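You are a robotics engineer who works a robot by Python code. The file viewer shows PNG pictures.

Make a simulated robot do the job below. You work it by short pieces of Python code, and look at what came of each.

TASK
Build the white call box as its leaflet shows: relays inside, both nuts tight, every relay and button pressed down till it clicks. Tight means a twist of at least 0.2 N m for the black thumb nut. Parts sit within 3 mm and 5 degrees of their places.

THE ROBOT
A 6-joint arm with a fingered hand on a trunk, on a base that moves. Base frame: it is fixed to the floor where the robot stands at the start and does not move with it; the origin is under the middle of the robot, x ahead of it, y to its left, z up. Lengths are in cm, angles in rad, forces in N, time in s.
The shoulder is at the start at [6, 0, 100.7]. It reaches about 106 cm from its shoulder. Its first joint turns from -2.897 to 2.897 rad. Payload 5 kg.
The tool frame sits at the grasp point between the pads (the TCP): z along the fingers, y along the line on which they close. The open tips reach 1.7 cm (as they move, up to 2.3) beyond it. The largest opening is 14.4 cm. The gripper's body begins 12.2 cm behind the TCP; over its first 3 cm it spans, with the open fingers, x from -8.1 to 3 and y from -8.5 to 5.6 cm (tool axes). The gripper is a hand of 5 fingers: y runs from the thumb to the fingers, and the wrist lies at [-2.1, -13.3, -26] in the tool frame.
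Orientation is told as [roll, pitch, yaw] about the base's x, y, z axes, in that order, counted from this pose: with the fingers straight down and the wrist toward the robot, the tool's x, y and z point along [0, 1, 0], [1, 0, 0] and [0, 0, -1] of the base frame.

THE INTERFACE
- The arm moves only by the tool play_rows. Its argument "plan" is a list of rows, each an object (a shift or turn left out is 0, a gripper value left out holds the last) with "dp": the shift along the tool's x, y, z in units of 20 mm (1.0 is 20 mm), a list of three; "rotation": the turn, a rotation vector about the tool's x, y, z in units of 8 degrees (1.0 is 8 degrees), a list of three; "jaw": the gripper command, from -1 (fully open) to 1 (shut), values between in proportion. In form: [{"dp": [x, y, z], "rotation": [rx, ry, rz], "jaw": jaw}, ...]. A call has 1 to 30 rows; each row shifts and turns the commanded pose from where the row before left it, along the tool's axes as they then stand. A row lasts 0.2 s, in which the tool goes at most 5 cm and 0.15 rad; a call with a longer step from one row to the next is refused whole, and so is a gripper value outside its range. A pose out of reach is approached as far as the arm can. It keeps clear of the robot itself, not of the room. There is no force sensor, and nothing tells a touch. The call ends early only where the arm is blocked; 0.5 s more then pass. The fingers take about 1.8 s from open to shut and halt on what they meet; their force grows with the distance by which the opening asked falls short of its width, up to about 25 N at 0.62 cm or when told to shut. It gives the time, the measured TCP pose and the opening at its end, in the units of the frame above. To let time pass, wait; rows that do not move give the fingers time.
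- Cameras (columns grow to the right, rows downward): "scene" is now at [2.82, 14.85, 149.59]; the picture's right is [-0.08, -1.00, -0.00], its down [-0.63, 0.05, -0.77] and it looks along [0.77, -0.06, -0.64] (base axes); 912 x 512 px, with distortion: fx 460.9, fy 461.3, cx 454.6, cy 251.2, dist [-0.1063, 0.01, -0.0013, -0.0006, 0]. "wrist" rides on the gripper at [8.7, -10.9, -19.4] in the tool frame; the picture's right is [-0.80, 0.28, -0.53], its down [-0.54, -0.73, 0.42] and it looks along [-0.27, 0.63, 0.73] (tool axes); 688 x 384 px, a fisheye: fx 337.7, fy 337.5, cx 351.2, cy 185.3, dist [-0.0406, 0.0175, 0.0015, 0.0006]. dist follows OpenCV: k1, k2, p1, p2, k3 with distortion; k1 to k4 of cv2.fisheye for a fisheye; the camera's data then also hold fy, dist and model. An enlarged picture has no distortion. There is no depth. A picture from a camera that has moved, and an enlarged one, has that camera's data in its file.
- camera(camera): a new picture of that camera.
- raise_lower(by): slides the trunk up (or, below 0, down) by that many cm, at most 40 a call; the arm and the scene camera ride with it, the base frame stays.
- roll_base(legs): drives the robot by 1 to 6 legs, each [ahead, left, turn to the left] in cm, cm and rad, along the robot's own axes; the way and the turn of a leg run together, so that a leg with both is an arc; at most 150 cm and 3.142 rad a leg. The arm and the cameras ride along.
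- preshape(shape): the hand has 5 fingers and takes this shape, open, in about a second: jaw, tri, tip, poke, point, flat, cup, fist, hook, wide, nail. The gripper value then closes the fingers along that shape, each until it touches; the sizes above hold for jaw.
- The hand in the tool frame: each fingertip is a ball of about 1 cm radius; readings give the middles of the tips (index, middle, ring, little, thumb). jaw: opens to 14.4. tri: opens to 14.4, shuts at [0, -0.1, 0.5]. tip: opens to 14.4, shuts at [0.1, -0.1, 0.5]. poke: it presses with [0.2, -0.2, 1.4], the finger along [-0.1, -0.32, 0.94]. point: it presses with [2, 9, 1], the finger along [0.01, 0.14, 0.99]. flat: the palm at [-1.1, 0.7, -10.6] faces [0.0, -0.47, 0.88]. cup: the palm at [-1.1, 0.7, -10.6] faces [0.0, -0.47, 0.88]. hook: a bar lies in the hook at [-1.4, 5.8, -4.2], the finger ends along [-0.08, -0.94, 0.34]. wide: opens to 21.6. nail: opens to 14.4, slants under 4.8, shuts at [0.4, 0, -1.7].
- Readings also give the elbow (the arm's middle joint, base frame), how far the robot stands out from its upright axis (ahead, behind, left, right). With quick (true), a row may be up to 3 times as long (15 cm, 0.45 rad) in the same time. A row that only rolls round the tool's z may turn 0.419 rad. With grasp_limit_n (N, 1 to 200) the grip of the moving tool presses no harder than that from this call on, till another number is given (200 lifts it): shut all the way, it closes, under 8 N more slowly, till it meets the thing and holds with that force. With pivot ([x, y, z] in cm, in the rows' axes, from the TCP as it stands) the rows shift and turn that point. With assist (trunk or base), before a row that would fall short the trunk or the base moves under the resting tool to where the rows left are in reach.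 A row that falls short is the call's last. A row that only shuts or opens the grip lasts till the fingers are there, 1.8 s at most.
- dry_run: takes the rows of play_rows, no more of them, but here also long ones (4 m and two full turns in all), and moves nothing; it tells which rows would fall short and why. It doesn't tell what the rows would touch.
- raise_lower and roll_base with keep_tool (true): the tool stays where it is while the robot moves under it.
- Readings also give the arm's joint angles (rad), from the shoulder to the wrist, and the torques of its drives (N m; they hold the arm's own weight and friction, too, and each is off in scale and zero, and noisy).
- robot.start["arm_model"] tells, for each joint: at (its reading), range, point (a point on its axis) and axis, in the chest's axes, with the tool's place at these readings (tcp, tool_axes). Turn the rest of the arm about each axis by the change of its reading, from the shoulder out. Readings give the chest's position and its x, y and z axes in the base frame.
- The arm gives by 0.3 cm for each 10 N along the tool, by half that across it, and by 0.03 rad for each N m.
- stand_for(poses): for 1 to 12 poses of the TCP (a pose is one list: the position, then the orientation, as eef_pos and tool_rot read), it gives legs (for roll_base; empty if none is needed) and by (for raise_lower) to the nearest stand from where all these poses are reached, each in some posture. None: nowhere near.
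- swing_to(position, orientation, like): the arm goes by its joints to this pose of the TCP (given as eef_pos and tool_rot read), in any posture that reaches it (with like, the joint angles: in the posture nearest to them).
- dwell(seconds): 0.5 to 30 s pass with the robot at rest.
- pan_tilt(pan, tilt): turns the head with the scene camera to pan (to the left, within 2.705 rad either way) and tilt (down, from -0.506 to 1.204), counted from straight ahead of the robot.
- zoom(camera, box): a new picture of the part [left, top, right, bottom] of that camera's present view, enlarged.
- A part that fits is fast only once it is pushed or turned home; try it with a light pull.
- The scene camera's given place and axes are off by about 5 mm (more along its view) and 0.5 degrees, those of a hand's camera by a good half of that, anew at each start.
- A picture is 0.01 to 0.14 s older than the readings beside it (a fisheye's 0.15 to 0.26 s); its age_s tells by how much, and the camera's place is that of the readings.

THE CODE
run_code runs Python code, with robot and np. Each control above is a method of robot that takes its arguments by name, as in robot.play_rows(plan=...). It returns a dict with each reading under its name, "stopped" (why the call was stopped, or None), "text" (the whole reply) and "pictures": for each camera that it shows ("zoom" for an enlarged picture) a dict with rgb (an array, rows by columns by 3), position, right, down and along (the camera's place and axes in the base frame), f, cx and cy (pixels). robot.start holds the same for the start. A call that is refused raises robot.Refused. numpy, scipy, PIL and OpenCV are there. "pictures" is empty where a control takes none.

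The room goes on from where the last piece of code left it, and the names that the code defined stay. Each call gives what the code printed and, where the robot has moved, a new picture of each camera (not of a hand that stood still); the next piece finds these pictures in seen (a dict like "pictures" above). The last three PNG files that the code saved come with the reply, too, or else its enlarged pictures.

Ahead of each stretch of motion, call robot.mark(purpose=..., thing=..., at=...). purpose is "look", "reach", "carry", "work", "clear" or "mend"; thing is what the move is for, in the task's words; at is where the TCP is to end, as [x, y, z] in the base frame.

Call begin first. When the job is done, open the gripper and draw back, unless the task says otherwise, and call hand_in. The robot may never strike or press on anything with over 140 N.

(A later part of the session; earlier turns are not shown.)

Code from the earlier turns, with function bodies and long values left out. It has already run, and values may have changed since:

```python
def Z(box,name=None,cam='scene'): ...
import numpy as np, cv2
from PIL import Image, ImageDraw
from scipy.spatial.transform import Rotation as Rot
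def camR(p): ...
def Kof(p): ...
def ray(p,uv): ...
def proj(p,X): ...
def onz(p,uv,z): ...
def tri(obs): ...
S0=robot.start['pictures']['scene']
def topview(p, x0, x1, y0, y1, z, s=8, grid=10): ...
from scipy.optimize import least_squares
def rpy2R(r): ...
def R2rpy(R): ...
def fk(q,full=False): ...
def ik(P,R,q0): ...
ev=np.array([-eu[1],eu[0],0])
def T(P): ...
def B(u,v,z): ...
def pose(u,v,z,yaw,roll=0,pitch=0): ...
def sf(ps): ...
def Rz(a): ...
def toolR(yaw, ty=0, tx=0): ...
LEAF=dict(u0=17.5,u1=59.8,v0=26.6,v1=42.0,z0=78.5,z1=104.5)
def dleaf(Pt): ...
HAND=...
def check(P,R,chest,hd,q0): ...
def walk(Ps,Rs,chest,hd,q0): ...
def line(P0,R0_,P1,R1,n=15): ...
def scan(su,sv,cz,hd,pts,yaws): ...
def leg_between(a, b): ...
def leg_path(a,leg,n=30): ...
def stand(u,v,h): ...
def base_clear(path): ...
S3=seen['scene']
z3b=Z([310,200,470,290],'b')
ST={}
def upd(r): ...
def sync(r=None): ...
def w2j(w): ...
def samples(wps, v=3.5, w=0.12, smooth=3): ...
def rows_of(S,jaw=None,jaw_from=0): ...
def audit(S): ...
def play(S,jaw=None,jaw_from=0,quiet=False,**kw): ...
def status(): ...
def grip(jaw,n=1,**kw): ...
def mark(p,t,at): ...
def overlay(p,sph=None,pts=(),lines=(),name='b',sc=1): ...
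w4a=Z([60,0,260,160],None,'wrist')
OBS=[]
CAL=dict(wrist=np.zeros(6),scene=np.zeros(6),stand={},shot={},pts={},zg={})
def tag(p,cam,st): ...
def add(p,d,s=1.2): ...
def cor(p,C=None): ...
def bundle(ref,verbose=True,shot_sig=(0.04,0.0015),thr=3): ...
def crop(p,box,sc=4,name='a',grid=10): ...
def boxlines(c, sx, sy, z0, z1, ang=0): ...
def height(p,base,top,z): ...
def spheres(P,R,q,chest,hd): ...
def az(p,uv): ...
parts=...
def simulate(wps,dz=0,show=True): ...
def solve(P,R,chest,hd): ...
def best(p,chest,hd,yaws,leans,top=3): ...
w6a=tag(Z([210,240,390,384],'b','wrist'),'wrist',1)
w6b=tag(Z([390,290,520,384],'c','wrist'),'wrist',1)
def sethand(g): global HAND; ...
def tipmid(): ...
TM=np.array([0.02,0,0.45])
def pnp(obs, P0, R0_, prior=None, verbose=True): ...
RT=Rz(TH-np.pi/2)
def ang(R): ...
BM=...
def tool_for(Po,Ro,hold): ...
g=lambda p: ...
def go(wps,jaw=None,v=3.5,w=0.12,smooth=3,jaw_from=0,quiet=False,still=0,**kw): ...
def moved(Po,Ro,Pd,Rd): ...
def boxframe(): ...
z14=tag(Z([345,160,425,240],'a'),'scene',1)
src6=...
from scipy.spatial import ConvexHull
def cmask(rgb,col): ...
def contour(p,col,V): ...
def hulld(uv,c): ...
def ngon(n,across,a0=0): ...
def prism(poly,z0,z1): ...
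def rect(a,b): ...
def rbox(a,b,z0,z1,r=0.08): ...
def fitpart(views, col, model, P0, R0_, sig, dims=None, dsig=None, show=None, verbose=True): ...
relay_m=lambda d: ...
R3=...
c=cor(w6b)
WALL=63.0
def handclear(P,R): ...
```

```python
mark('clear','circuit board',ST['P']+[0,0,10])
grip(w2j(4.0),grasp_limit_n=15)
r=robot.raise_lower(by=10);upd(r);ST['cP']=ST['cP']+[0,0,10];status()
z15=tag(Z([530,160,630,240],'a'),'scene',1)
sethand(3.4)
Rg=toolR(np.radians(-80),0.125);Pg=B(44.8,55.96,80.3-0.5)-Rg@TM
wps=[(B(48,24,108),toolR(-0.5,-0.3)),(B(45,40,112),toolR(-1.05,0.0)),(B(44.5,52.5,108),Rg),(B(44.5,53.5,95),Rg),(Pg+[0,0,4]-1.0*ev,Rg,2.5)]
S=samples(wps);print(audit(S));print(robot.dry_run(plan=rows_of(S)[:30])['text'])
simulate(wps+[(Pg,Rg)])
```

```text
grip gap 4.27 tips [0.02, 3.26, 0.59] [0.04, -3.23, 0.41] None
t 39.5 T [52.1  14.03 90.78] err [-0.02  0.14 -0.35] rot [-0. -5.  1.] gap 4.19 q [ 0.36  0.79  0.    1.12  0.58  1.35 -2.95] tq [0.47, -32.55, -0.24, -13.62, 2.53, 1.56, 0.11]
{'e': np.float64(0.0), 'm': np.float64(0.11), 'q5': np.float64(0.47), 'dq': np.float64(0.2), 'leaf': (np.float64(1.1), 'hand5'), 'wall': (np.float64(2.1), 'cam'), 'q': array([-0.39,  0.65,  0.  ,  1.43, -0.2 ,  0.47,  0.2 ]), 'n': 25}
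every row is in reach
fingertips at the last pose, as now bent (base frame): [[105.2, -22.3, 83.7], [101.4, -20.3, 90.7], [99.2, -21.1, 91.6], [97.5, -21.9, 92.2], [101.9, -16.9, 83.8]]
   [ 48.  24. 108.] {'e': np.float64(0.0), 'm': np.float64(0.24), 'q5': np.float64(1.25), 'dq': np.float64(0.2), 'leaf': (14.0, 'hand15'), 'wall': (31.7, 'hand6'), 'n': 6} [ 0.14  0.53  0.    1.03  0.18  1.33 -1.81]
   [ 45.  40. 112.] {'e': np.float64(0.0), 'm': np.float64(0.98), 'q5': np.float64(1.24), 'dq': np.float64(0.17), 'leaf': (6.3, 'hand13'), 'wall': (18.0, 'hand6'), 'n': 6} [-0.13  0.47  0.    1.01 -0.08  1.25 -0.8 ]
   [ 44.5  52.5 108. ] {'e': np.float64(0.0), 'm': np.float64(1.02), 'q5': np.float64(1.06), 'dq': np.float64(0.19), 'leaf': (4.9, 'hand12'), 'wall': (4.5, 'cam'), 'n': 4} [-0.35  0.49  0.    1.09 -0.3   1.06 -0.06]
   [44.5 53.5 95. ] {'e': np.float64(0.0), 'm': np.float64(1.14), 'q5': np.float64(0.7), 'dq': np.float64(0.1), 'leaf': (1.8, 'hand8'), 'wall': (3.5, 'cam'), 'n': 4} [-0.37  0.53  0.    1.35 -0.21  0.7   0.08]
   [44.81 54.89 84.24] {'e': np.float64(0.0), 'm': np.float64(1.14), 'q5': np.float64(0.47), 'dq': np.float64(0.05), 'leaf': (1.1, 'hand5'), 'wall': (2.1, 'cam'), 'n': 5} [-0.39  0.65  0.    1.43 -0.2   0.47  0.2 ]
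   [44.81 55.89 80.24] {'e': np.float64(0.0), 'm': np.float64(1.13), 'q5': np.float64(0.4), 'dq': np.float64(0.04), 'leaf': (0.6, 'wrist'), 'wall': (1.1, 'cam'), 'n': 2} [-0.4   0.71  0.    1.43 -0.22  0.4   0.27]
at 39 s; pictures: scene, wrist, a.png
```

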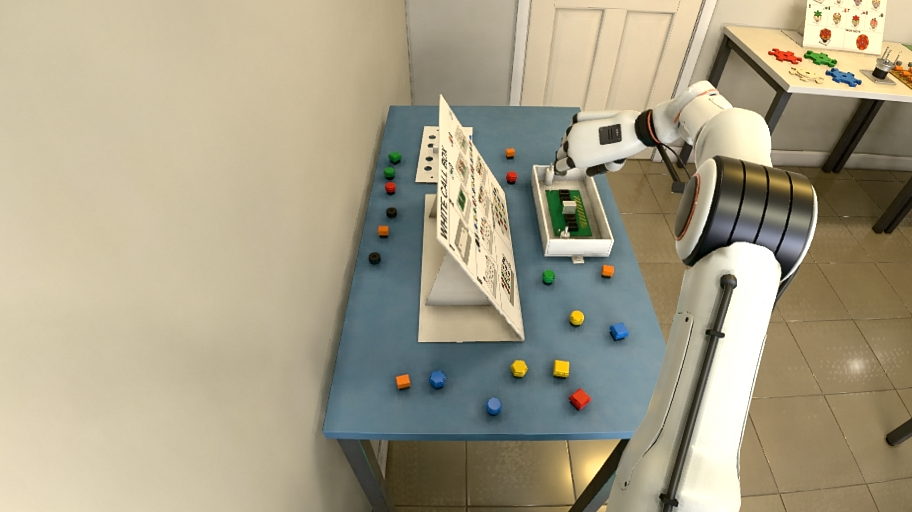

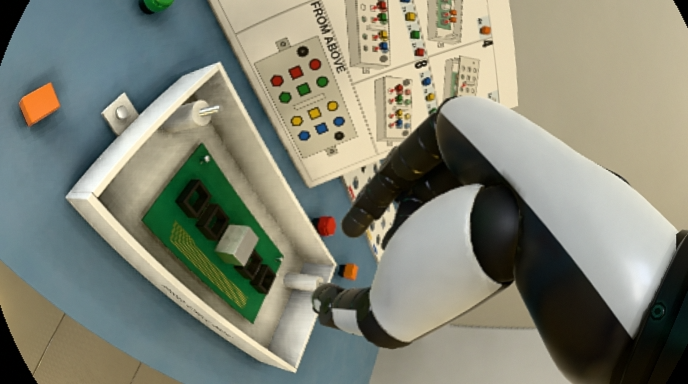

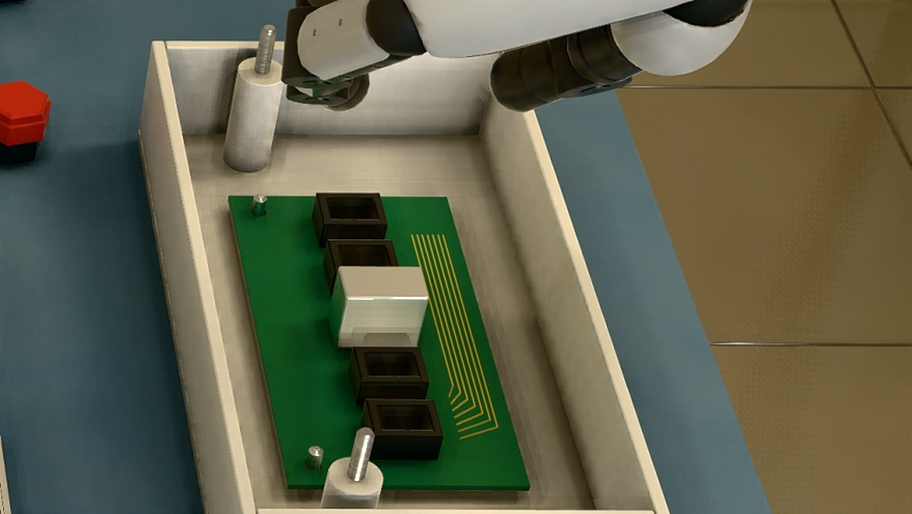

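```python
w15=tag(Z([120,130,330,340],'a','wrist'),'wrist',1)
sync()
S=samples(wps);S+= [S[-1]]
mark('reach','relay',Pg)
r=play(S,jaw=w2j(3.3))
w16=tag(Z([250,180,400,330],'b','wrist'),'wrist',1)
z16=tag(Z([290,90,520,280],'c'),'scene',1)
```

```text
t 45.7 T [44.82 54.91 84.33] err [0.02 0.01 0.09] rot [ 1. -0. -4.] gap 3.48 q [-0.38  0.65  0.    1.43 -0.19  0.47  0.2 ] tq [0.85, -31.05, -0.21, -15.23, -0.04, -2.11, -0.11]
at 46 s; pictures: scene, wrist, a.png, b.png, c.png
```

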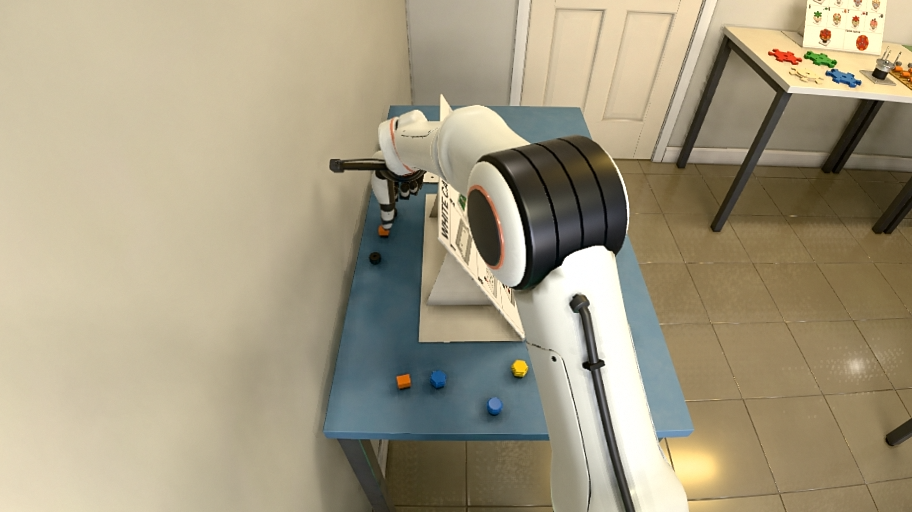

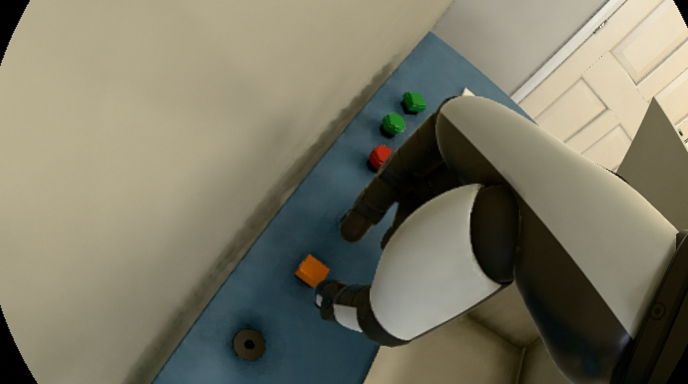

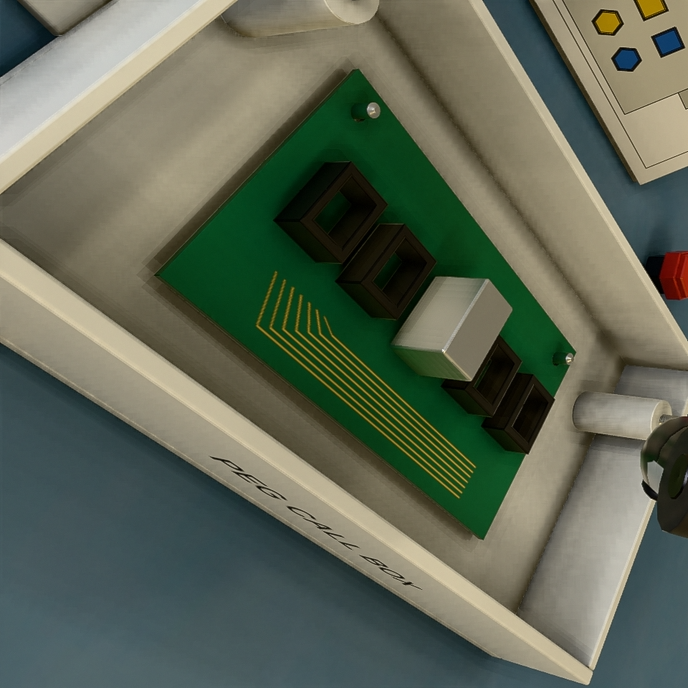

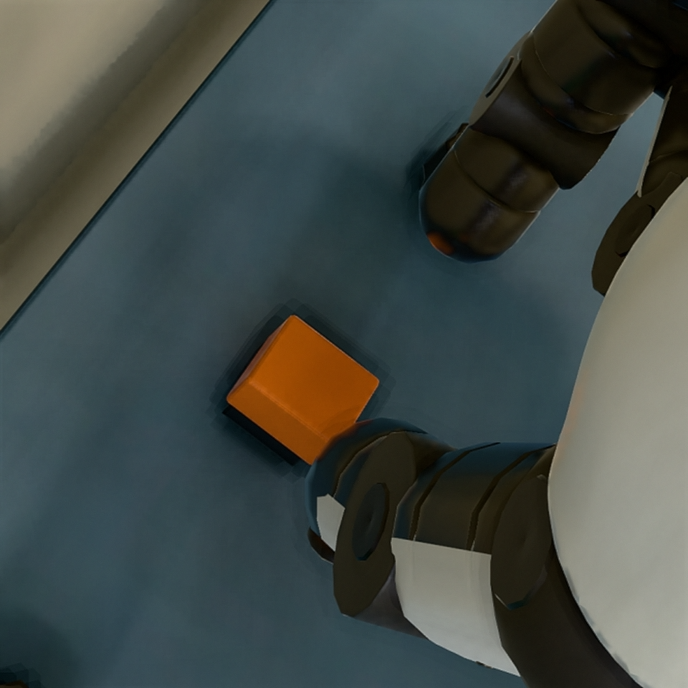

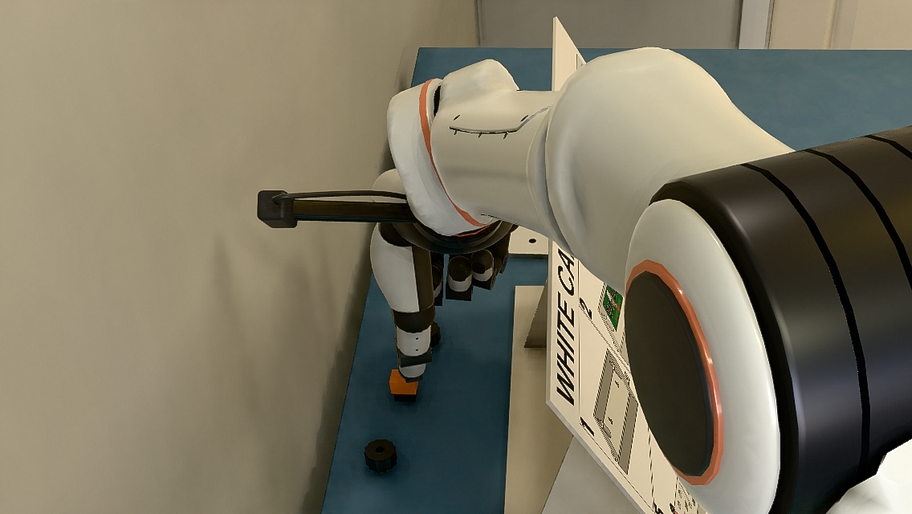

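```python
RD=[1.6,2.1,1.4]
f=fitpart([cor(w16)],'orange',relay_m,B(44.8,55.96,80.3),RT,[1,1,1e-3,1e-4,1e-4,.5],RD,[1e-4]*3,show='a')
f2=fitpart([cor(w16),cor(z14),cor(w6b)],'orange',relay_m,B(44.8,55.96,80.3),RT,[1,1,1,1e-4,1e-4,.5],RD,[.3]*3,show='a')
overlay(cor(z16),spheres(ST['P'],ST['R'],ST['q'],ST['chest'],ST['hd'])[:20],lines=[[B(17.3,42.5,104.3),B(60,43.4,104.2)]],name='b',sc=1.4)
W16=tag(seen['wrist'],'wrist',1)
w16b=tag(Z([215,305,290,380],'c','wrist'),'wrist',1)
w16c=tag(Z([360,80,440,180],None,'wrist'),'wrist',1)
```

```text
orange at [44.61 55.91 80.3 ] ang [-0.   -0.   -1.66] med px [0.31] sd [0.01 0.01 0.  ] [0.01 0.01 0.45] 
orange at [44.56 55.91 80.41] ang [ 0.    0.   -1.28] med px [0.45, 0.37, 0.7] sd [0.01 0.01 0.01] [0.01 0.01 0.39] ('dims', array([1.6 , 2.1 , 1.37]))
at 46 s; pictures: a.png, b.png, c.png
```

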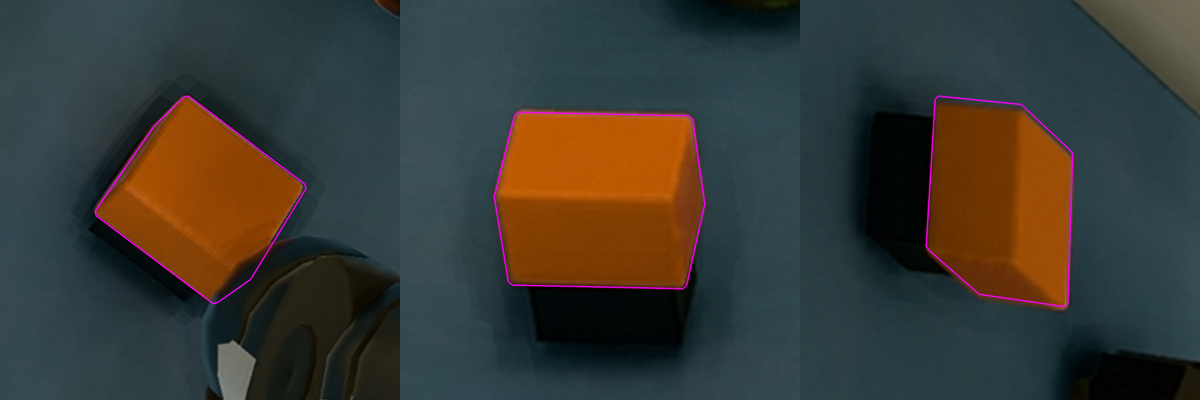

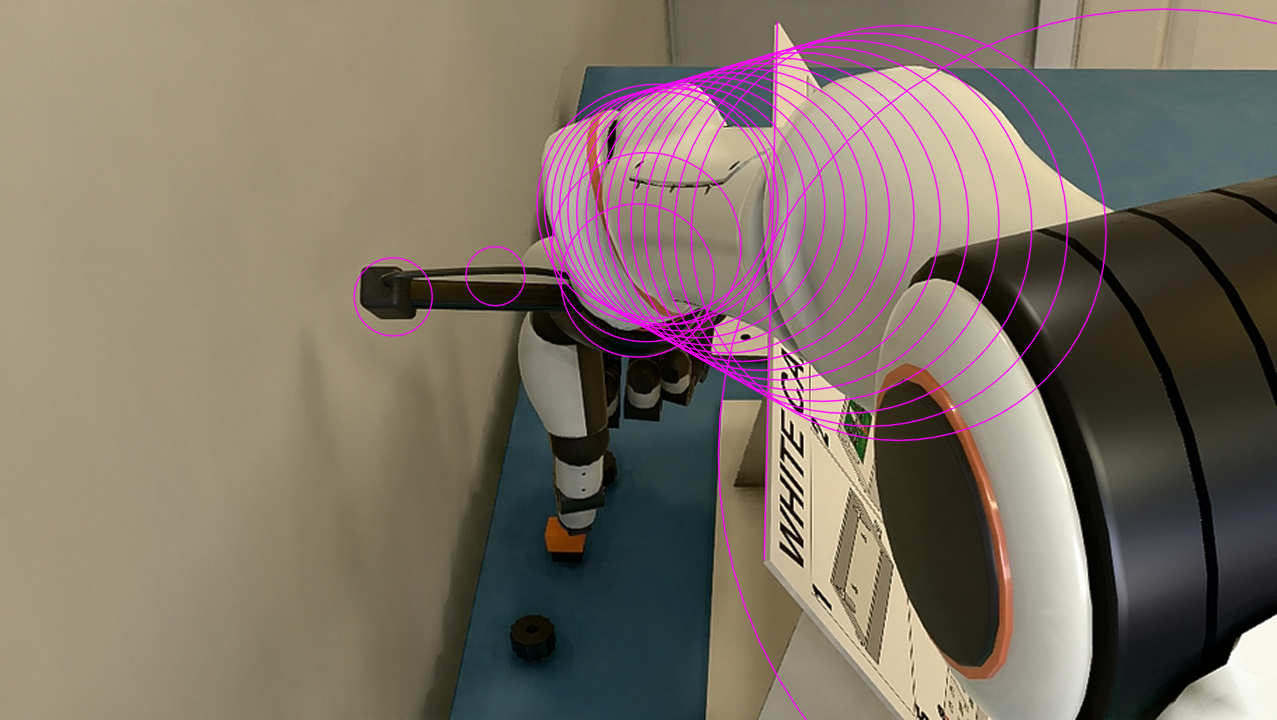

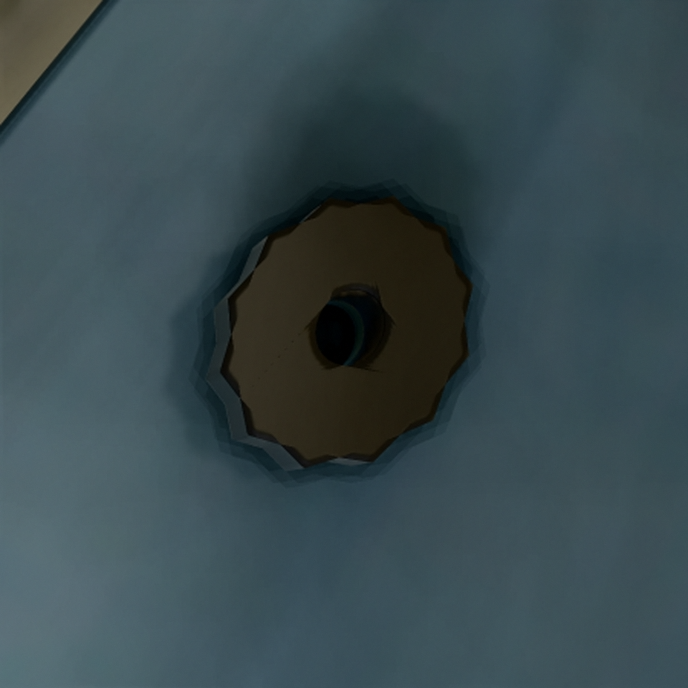

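```python
print('nutA now',T(onz(cor(w16b),(351,329),79.55)))
sync()
Pg=B(44.58,55.91,79.8)-Rg@TM
mark('reach','relay',Pg)
r=go([(Pg+[0,0,2.2]-0.15*ev,Rg,1.4),(Pg,Rg,1.0)])
grip(1.0,n=2,grasp_limit_n=12)
w17=tag(Z([290,205,400,315],'a','wrist'),'wrist',1)
P17,R17=ST['P'].copy(),ST['R'].copy()
f=fitpart([cor(w17)],'orange',relay_m,B(44.58,55.91,80.35),RT,[1,1,1e-3,1e-4,1e-4,.5],RD,[1e-4]*3,show='b')
```

```text
nutA now [36.82 56.89 79.55]
t 47.4 T [44.75 55.85 80.28] err [ 0.07 -0.14  0.04] rot [ 1. -0. -1.] gap 3.48 q [-0.4   0.71  0.    1.44 -0.21  0.39  0.27] tq [0.44, -32.15, -0.29, -14.2, -0.12, -2.18, -0.04]
grip gap 1.2 tips [0.06, 1.26, 0.62] [-0.14, -1.9, 0.46] None
orange at [44.65 56.08 80.35] ang [0.   0.   9.57] med px [0.77] sd [0.   0.01 0.  ] [0.01 0.01 0.42]
at 49 s; pictures: scene, wrist, a.png, b.png
```

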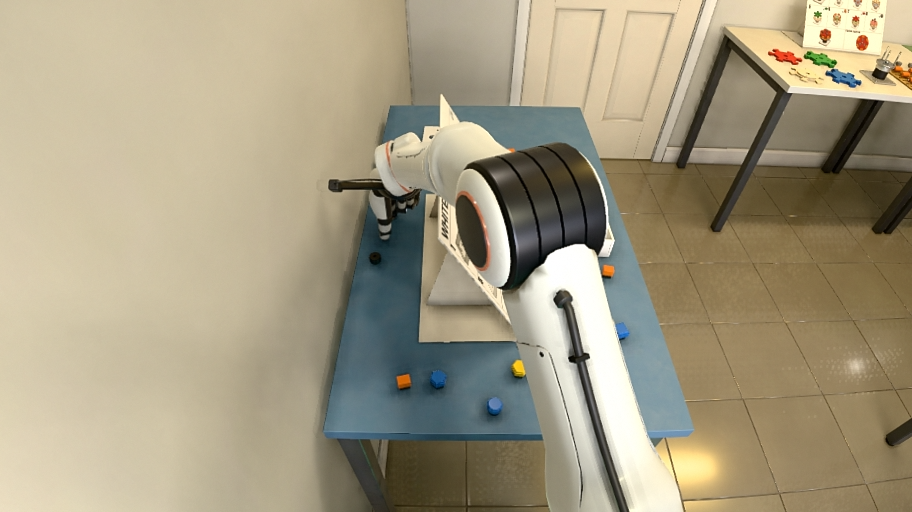

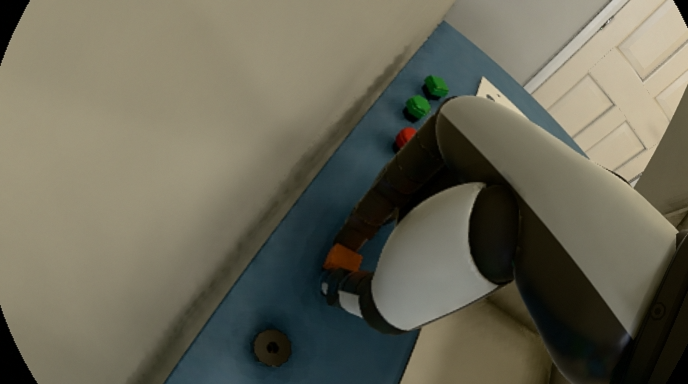

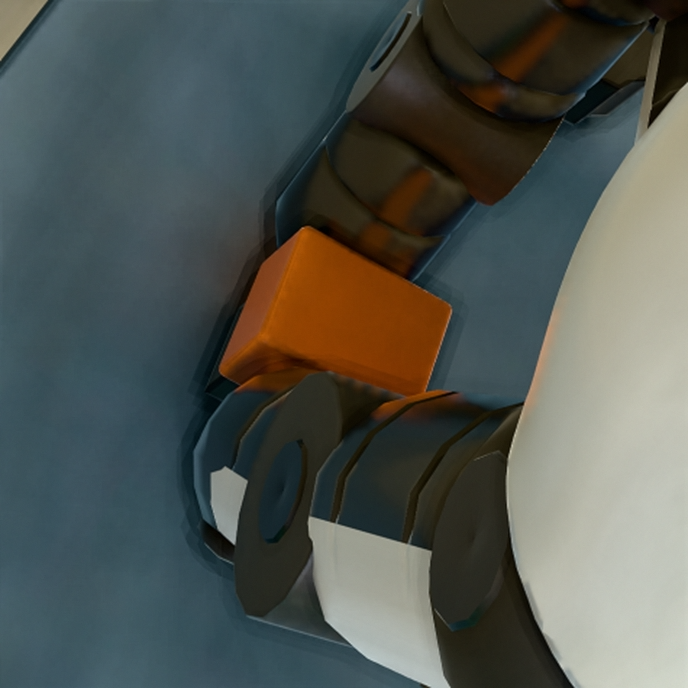

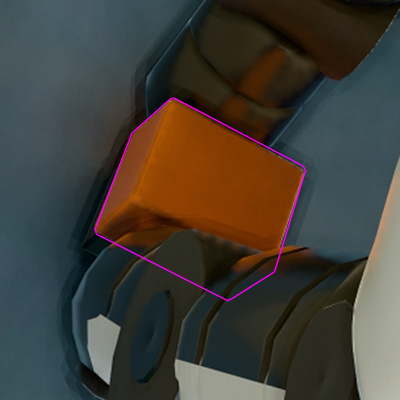

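```python
Pr,Rr=f[:2];hold=(ST['R'].T@(Pr-ST['P']),ST['R'].T@Rr);print('relay in tool',hold[0])
add(w15,dict(pegL=(374,110),pegR=(571,358),bdBL_5=(358,69),bdFL_5=(162,275),bdFR_5=(484,539),canB_5=(443,350),canA_5=(486,278),canD_5=(512,310),canC_5=(471,381),s1A_5=(352,162),s1D_5=(387,203),s1C_5=(339,263),boxFRt=(589,685)),1.3)
add(z15,dict(pegL=(315,450),pegR=(260,197),studL=(366,431),studR=(268,27),boxBRt=(152,41),bdBL_5=(288,486),bdFL_5=(529,487),bdBR_5=(229,196),bdFR_5=(447,197),canA_5=(345,298),canB_5=(429,298),canC_5=(420,266.5),canD_5=(338,266.5),s1D_5=(367,399),s1C_5=(433,399.5)),1.2)
C,D=bundle(1)
ob=[(cor(o[1]),BM[o[0][:-2]],o[2]) for o in OBS if o[0].endswith('_5')]
PB,RB=pnp(ob,B(52,14,79),RT,prior=[5,5,5,.0005,.0005,.1]);print('board',T(PB),ang(RB),T(boxframe()[0]))
SOCK=[-5.83,-3.0,3.0,5.83]
def socket(i): return PB+RB@np.array([SOCK[i],0,1.16])
Pt,Rt=tool_for(socket(0)+[0,0,2.45+1.3],RB,hold)
wps=[(ST['cP']+[0,0,4]-0.8*ev,ST['cR'],1.8),(B(44.5,53.8,95),ST['cR']),(B(44.5,52.5,108),ST['cR']),(B(45,40,112.5),Rt),(B(46,22,102),Rt),(Pt+[0,0,5],Rt),(Pt,Rt,1.8)]
S=samples(wps);print(audit(S))
```

```text
relay in tool [ 0.26 -0.06 -0.08]
rms 0.6468920397704472
wrist [-0.12 -0.12  0.56] [-4.2   0.9   3.91] +- [0.13 0.05 0.17] [1.61 1.5  1.43]
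scene [-0.07 -0.24 -0.29] [-0.13 -5.92 -4.42] +- [0.15 0.19 0.17] [1.59 1.85 1.49]
stands {0: array([-0.02,  0.05, -1.58])}
zg {'board': (np.float64(78.19), np.float64(0.23)), 'btn': (np.float64(80.31), np.float64(0.21)), 'can': (np.float64(80.66), np.float64(0.22)), 'nut': (np.float64(79.51), np.float64(0.24)), 'pad': (np.float64(78.73), np.float64(0.21)), 'peg': (np.float64(79.8), np.float64(0.21)), 'rim': (np.float64(82.59), np.float64(0.2)), 'sock': (np.float64(79.35), np.float64(0.22)), 'stud': (np.float64(84.58), np.float64(0.2))}
  outlier boxFLt scene [323. 417.] [5.83 3.64]
  outlier boxBLt wrist [179. 338.] [-6.51 -0.91]
pnp rms 1.15 sd [0.01 0.02 0.02] [0.03 0.03 0.1 ]
board [52.24 14.09 78.94] [-0.   -0.    0.12] [52.14 14.11 78.91]
{'e': np.float64(0.0), 'm': np.float64(1.04), 'q5': np.float64(0.4), 'dq': np.float64(0.09), 'leaf': (np.float64(0.6), 'wrist'), 'wall': (np.float64(1.3), 'cam'), 'q': array([ 0.26,  0.6 ,  0.  ,  1.52,  0.45,  0.55, -0.82]), 'n': 29}
at 49 s; pictures: none, as the robot has not moved
```

```python
mark('carry','relay',Pt-[0,0,2.3])
r=play(S+[S[-1]])
w18=tag(Z([290,205,400,315],'a','wrist'),'wrist',1)
w18b=tag(Z([200,120,420,340],'b','wrist'),'wrist',1)
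z18=tag(Z([530,180,610,250],'c'),'scene',1)
```

```text
t 56.4 T [46.67 13.9  83.86] err [ 0.13 -0.16  0.12] rot [-1.  5.  3.] gap 1.22 q [ 0.26  0.6   0.    1.52  0.43  0.56 -0.81] tq [0.01, -30.4, -0.25, -14.07, 0.73, -1.13, -0.04]
at 56 s; pictures: scene, wrist, a.png, b.png, c.png
```

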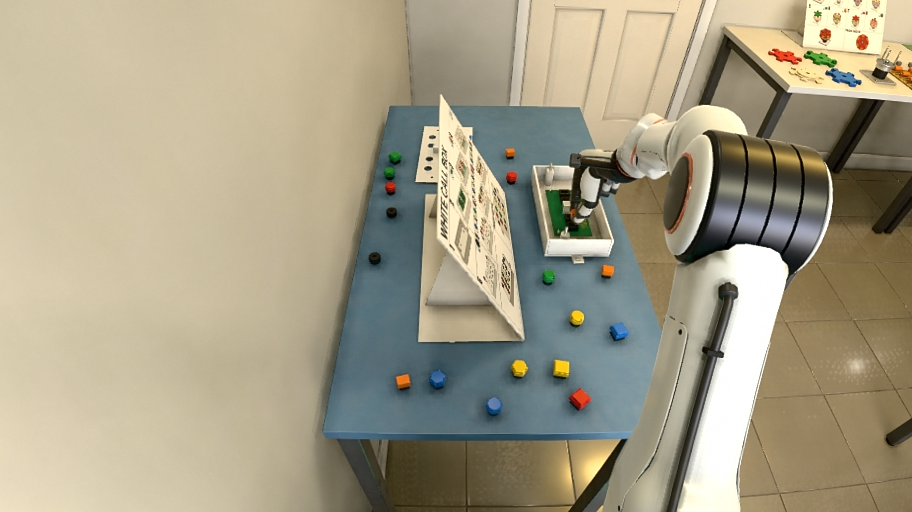

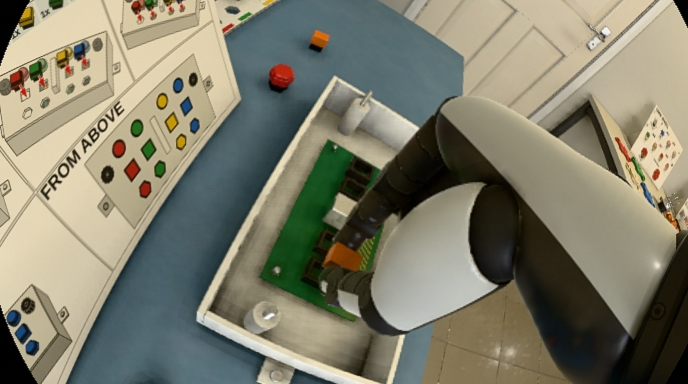

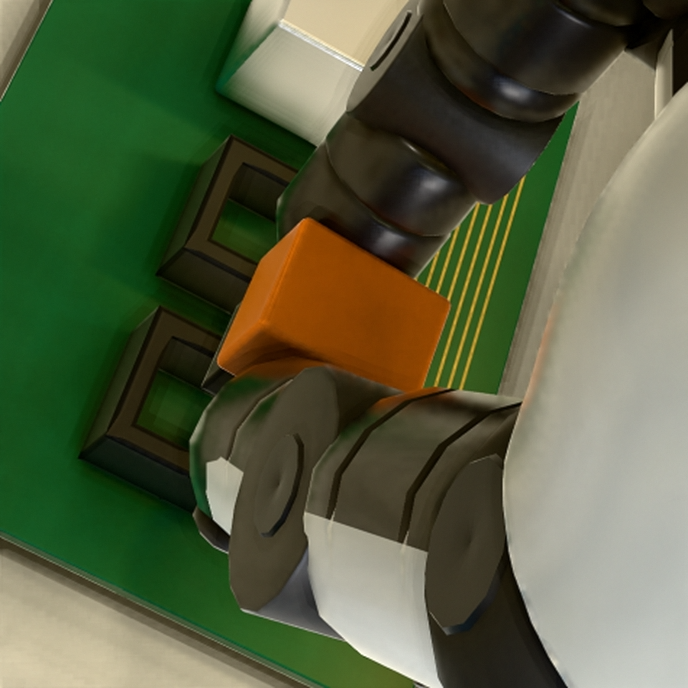

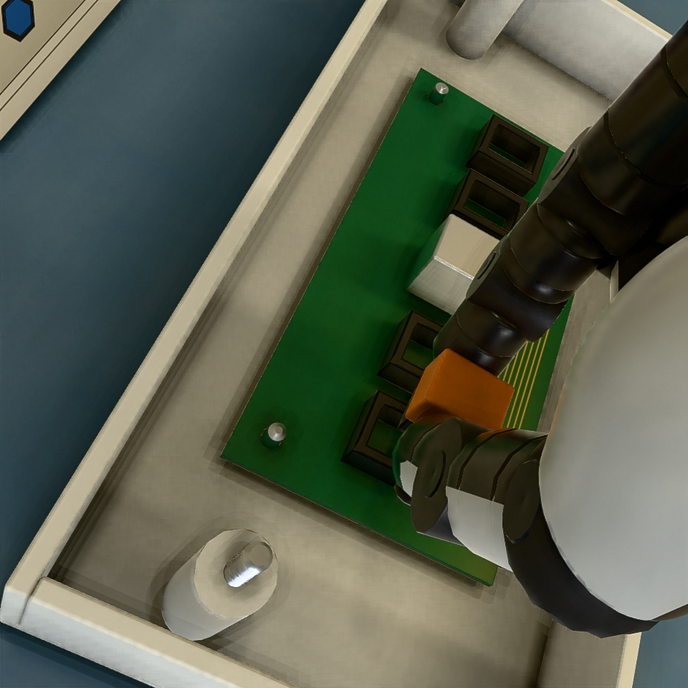

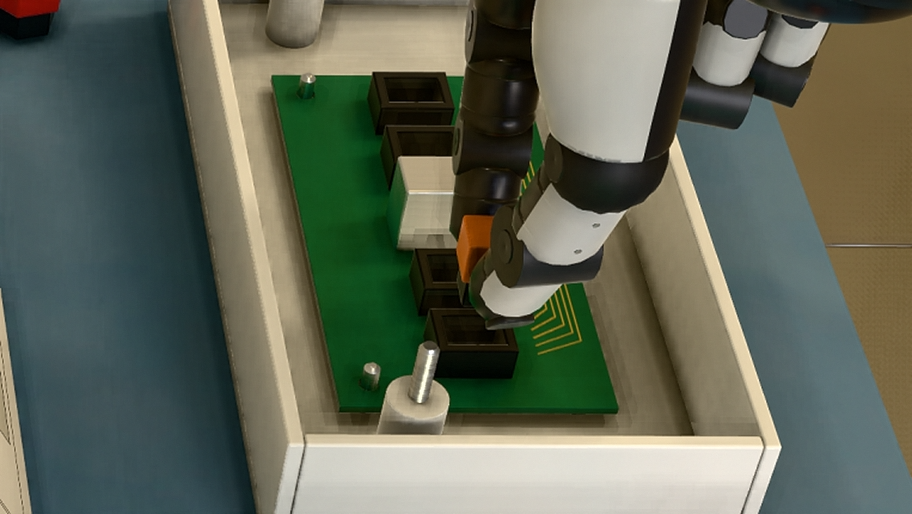

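```python
add(w18b,dict(pegL=(277,432),pegR=(442,90),bdBL_5=(222,454),bdBR_5=(421,68),studL=(261,555),canA_5=(433,257)),1.3)
add(w18,dict(s1A_5=(105,430),s1D_5=(160,306),canA_5=(280,22)),2.0)
add(z18,dict(pegL=(372,367),pegR=(308,77),bdBL_5=(339,408),bdFL_5=(618,410),bdBR_5=(271,75),studL=(428,345),s1D_5=(429,309),canA_5=(407,193),boxBLt=(288,443),boxFLt=(782,446)),1.3)
C,D=bundle(1)
ob=[(cor(o[1]),BM[o[0][:-2]],o[2]) for o in OBS if o[0].endswith('_5')]
PB,RB=pnp(ob,B(52,14,79),RT,prior=[5,5,5,.0005,.0005,.1]);print('board',T(PB),ang(RB),'socket',T(socket(0)))
Pe,Re=ST['P']+ST['R']@hold[0],ST['R']@hold[1];print('expected',T(Pe),ang(Re))
f=fitpart([cor(w18),cor(z18)],'orange',relay_m,Pe,Re,[.5,.5,.15,.04,.04,.1],RD,[1e-4]*3,show='a')
def rl_lines(P,R):
    L=[]
    for a,b,z0,z1 in [(1.6,2.1,-1.4,0),(1.2,1.7,-2.45,-1.4)]:
        k=np.r_[rect(a,b),rect(a,b)[:1]]
        L+=[[P+R@np.r_[x,z] for x in k] for z in(z0,z1)]+[[P+R@np.r_[x,z0],P+R@np.r_[x,z1]] for x in k[:4]]
    return L
def sock_lines(i):
    return [[socket(i)+RB@np.r_[x,0] for x in np.r_[rect(a,b),rect(a,b)[:1]]] for a,b in [(1.89,2.4),(1.3,1.8)]]
overlay(cor(w18),lines=rl_lines(*f[:2])+sock_lines(0)+sock_lines(1),name='b',sc=1.3)
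overlay(cor(z18),lines=rl_lines(*f[:2])+sock_lines(0)+sock_lines(3),name='c',sc=1.3)
```

```text
rms 0.6463651471068889
wrist [-0.03 -0.07  0.54] [-3.17  1.08  3.38] +- [0.12 0.04 0.14] [1.49 1.39 1.32]
scene [ 0.01 -0.28 -0.33] [ 0.35 -6.88 -4.97] +- [0.14 0.17 0.15] [1.51 1.66 1.41]
stands {0: array([-0.01,  0.06, -1.39])}
zg {'board': (np.float64(78.29), np.float64(0.21)), 'btn': (np.float64(80.39), np.float64(0.19)), 'can': (np.float64(80.76), np.float64(0.2)), 'nut': (np.float64(79.57), np.float64(0.22)), 'pad': (np.float64(78.81), np.float64(0.19)), 'peg': (np.float64(79.88), np.float64(0.19)), 'rim': (np.float64(82.68), np.float64(0.18)), 'sock': (np.float64(79.45), np.float64(0.2)), 'stud': (np.float64(84.67), np.float64(0.18))}
  outlier boxFLt scene [323. 417.] [6.05 3.72]
  outlier boxBLt wrist [179. 338.] [-6.58 -1.22]
pnp rms 1.06 sd [0.01 0.01 0.01] [0.03 0.03 0.06]
board [52.33 14.11 79.01] [ 0.   -0.01  0.12] socket [46.5  14.1  80.17]
expected [46.61 14.15 83.97] [-0.29  0.06  0.29]
orange at [46.72 13.82 83.98] ang [ 1.58  2.45 -1.54] med px [0.59, 2.43] sd [0.01 0.02 0.03] [1.24 0.86 0.55]
at 56 s; pictures: a.png, b.png, c.png
```

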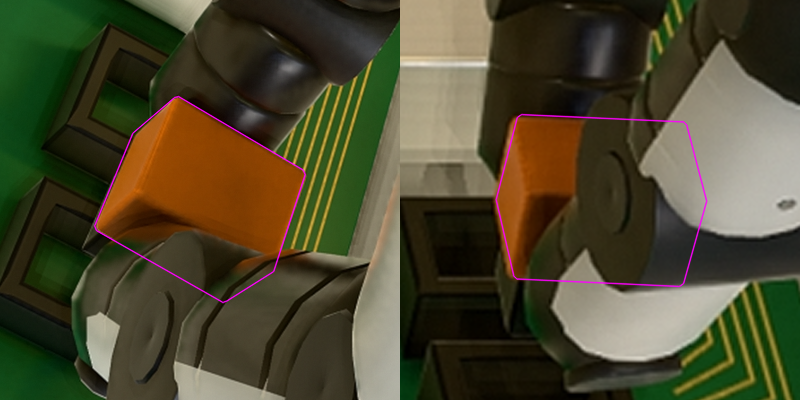

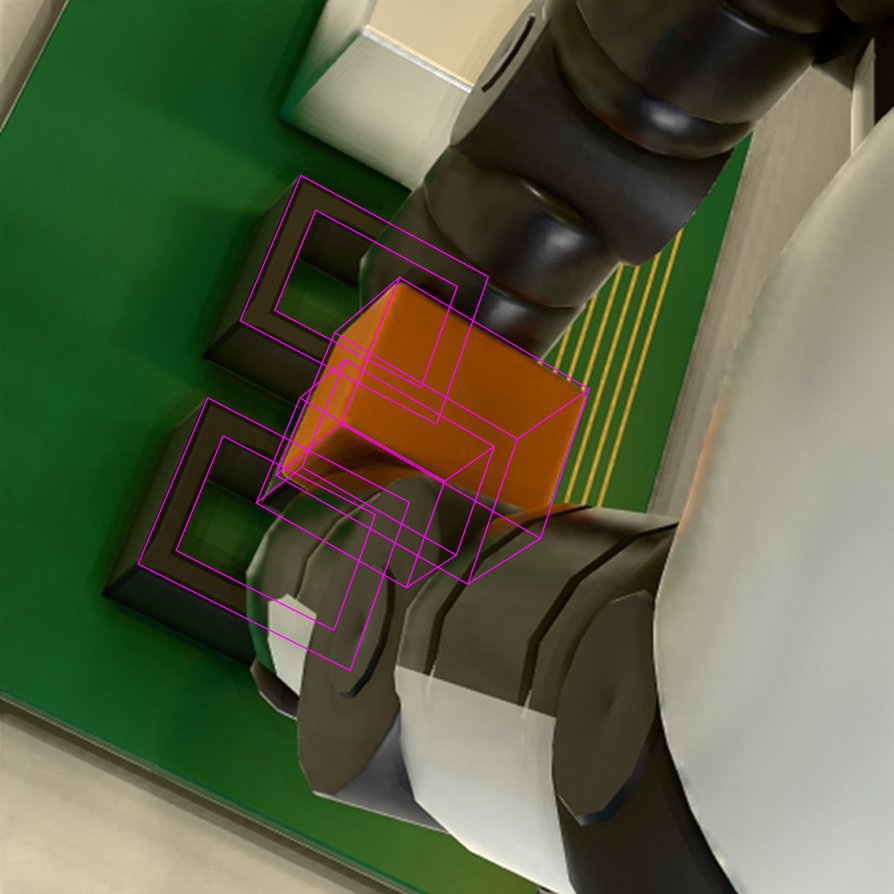

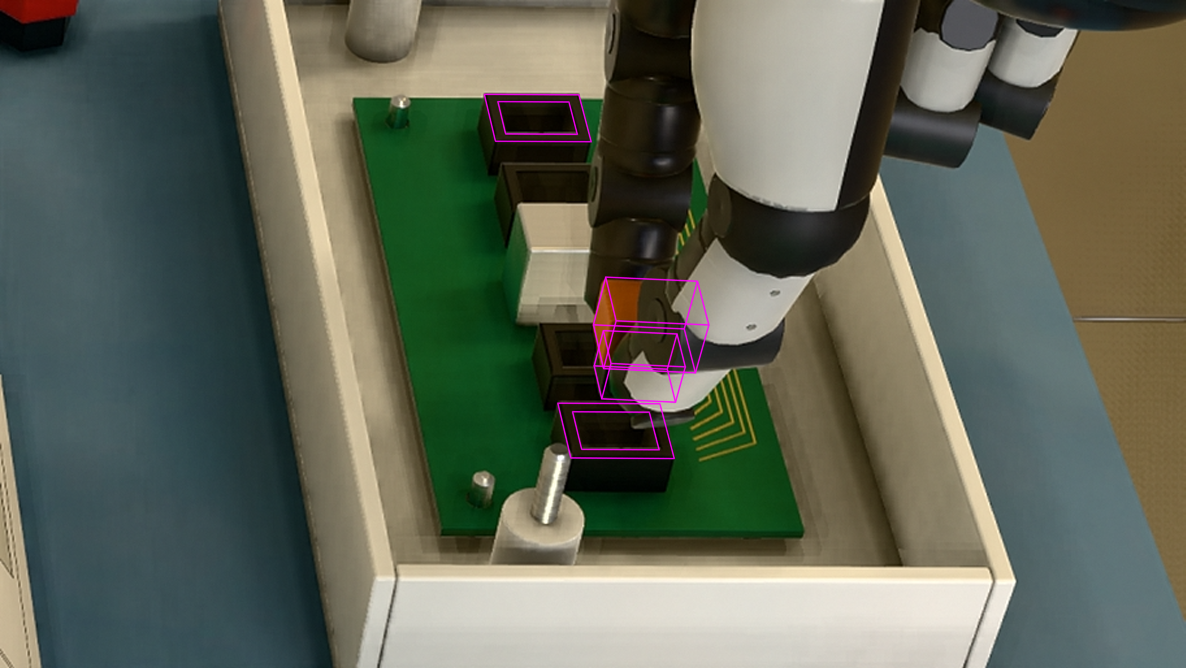

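```python
for sg in (0.005,0.02,0.06):
    for vs in ([cor(w18)],[cor(w18),cor(z18)]):
        g_=fitpart(vs,'orange',relay_m,Pe,Re,[.5,.5,.1,sg,sg,.1],RD,[1e-4]*3)
        print('     stem bottom',T(g_[0]+g_[1]@[0,0,-2.45]),'corner px',proj(cor(w18),g_[0]+g_[1]@[-.6,.85,-2.45]))
crop(w18,(180,280,300,420),6,'a');crop(z18,(430,200,550,350),5,'b')
```

```text
orange at [46.61 13.88 84.13] ang [-0.12  0.16 -2.4 ] med px [0.49] sd [0.01 0.04 0.07] [0.28 0.27 0.35] 
     stem bottom [46.61 13.87 81.68] corner px [200.31 384.24]
orange at [46.69 13.85 84.  ] ang [-0.11  0.15 -2.09] med px [0.58, 2.53] sd [0.01 0.02 0.03] [0.28 0.27 0.36] 
     stem bottom [46.68 13.85 81.55] corner px [200.36 383.23]
orange at [46.64 13.86 84.1 ] ang [ 0.74  1.27 -2.15] med px [0.44] sd [0.01 0.05 0.07] [0.92 0.68 0.44] 
     stem bottom [46.59 13.89 81.65] corner px [198.59 385.59]
orange at [46.71 13.83 83.99] ang [ 0.86  1.13 -1.77] med px [0.56, 2.56] sd [0.01 0.02 0.03] [0.89 0.68 0.47] 
     stem bottom [46.66 13.87 81.54] corner px [198.49 384.34]
orange at [46.68 13.85 84.1 ] ang [ 1.05  4.98 -2.27] med px [0.47] sd [0.01 0.05 0.07] [1.48 0.86 0.48] 
     stem bottom [46.47 13.9  81.66] corner px [195.91 392.42]
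orange at [46.73 13.82 83.98] ang [ 2.01  3.31 -1.35] med px [0.61, 2.38] sd [0.01 0.02 0.03] [1.39 0.95 0.59] 
     stem bottom [46.59 13.91 81.54] corner px [195.56 387.61]
at 56 s; pictures: a.png, b.png
```

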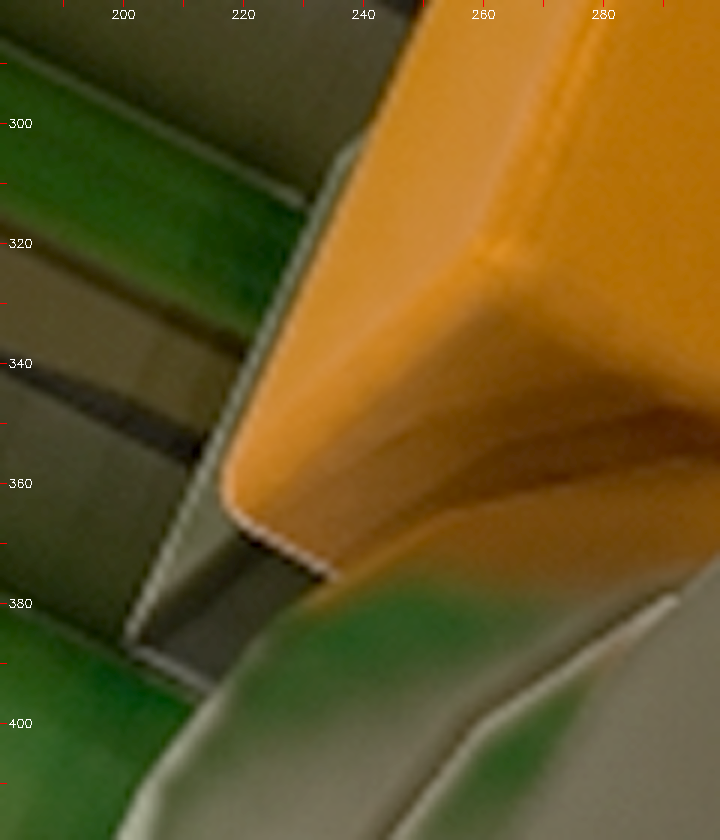

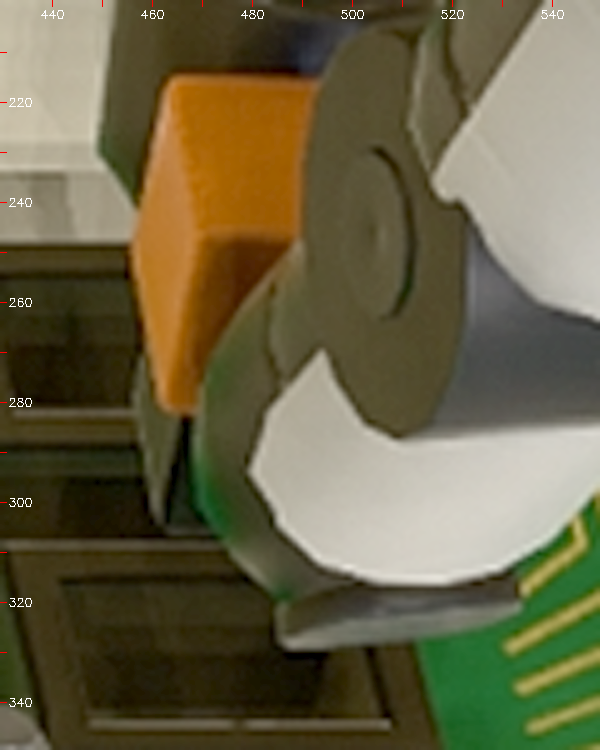

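```python
X,e=tri([(cor(w18),(201,386)),(cor(z18),(462,306.5))]);print('stem corner',T(X),e,'-> centre',T(X-f[1]@[-.6,.85,0]))
f=fitpart([cor(w18),cor(z18)],'orange',relay_m,Pe,Re,[.5,.5,.1,.01,.01,.1],RD,[1e-4]*3)
Pr,Rr=f[0]+f[1]@[0,0,-2.45],f[1]
Pt,Rt=moved(Pr,Rr,socket(0),RB)
mark('carry','relay',Pt-[0,0,0.75])
r=go([(Pt+[0,0,0.6],Rt,0.5),(Pt-[0,0,0.7],Rt,0.35)],still=1)
w19=tag(Z([290,205,400,315],'a','wrist'),'wrist',1)
z19=tag(Z([530,190,610,260],'c'),'scene',1)
```

```text
stem corner [46.1  14.72 81.52] [0.03, 0.03] -> centre [46.68 13.85 81.47]
orange at [46.69 13.85 83.99] ang [ 0.24  0.39 -1.96] med px [0.55, 2.57] sd [0.01 0.02 0.03] [0.53 0.46 0.4 ] 
t 58.3 T [46.54 14.05 81.97] err [ 0.07 -0.25  0.3 ] rot [-3.  1. -3.] gap 1.25 q [ 0.26  0.63  0.    1.53  0.52  0.53 -0.91] tq [0.34, -26.23, -0.21, -12.07, 0.56, -0.94, -0.2]
at 58 s; pictures: scene, wrist, a.png, c.png
```

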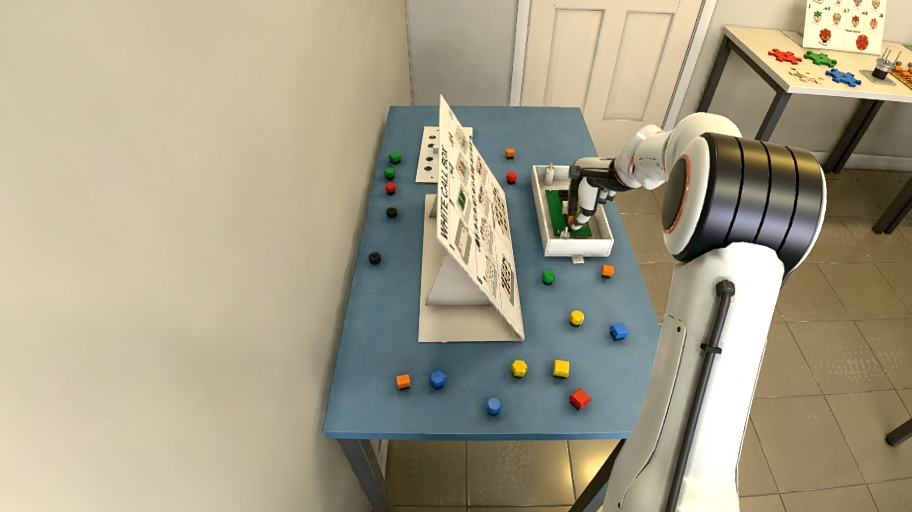

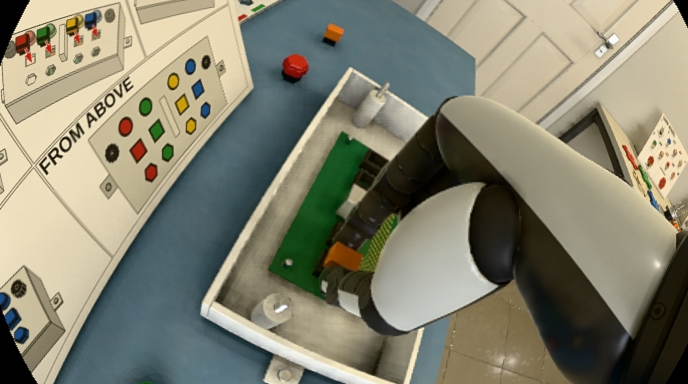

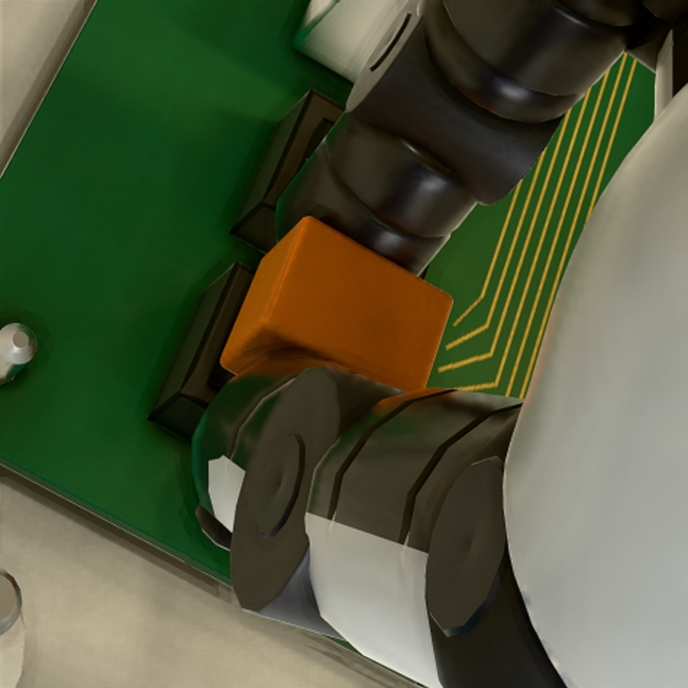

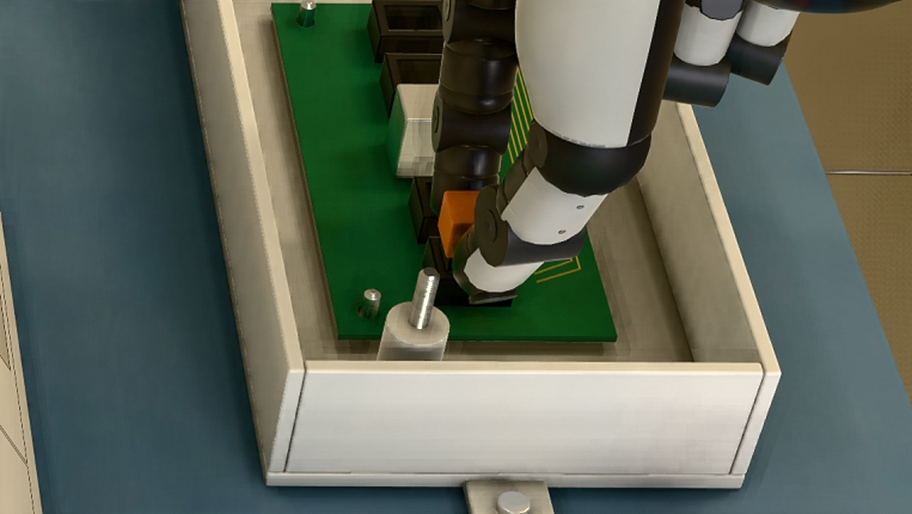

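```python
def reloc(p,d,P=None):
    # per-shot image correction (camera rotation + small shift) from known world points {name or xyz: uv}
    c=cor(p);X=np.array([CAL['pts'][k] if isinstance(k,str) else k for k,_ in d]);uv=np.array([v for _,v in d],float)
    def mk(x):
        R=camR(c);o=dict(c);o['position']=c['position']+R@x[:3];R=R@Rot.from_rotvec(x[3:]).as_matrix();o.update(right=R[:,0],down=R[:,1],along=R[:,2]);return o
    s=least_squares(lambda x:np.r_[(proj(mk(x),X)-uv).ravel()/1.5,x/np.r_[[.06]*3,[.003]*3]],np.zeros(6),loss='soft_l1',f_scale=2)
    print('reloc',s.x[:3],s.x[3:]*1000,'res',np.round(abs(proj(mk(s.x),X)-uv).max(),1));return mk(s.x)
cw=reloc(w19,[('pegL',(19,342)),('s1A_5',(180,391)),('s1D_5',(234,263))])
f=fitpart([cw,cor(z19)],'orange',relay_m,socket(0)+[0,0,1.9],RB,[.3,.3,.3,.02,.02,.1],RD,[1e-4]*3,show='a')
print('top above socket',f[0][2]-socket(0)[2],'offset',T(f[0])-T(socket(0)))
```

```text
reloc [ 0.04 -0.02 -0.03] [ 1.14  2.77 -1.78] res 5.5
orange at [46.55 14.15 82.25] ang [0.27 1.5  0.58] med px [0.49, 0.79] sd [0.01 0.02 0.03] [0.89 0.64 0.43] 
top above socket 2.0783183396617773 offset [0.06 0.05 2.08]
at 58 s; pictures: a.png
```

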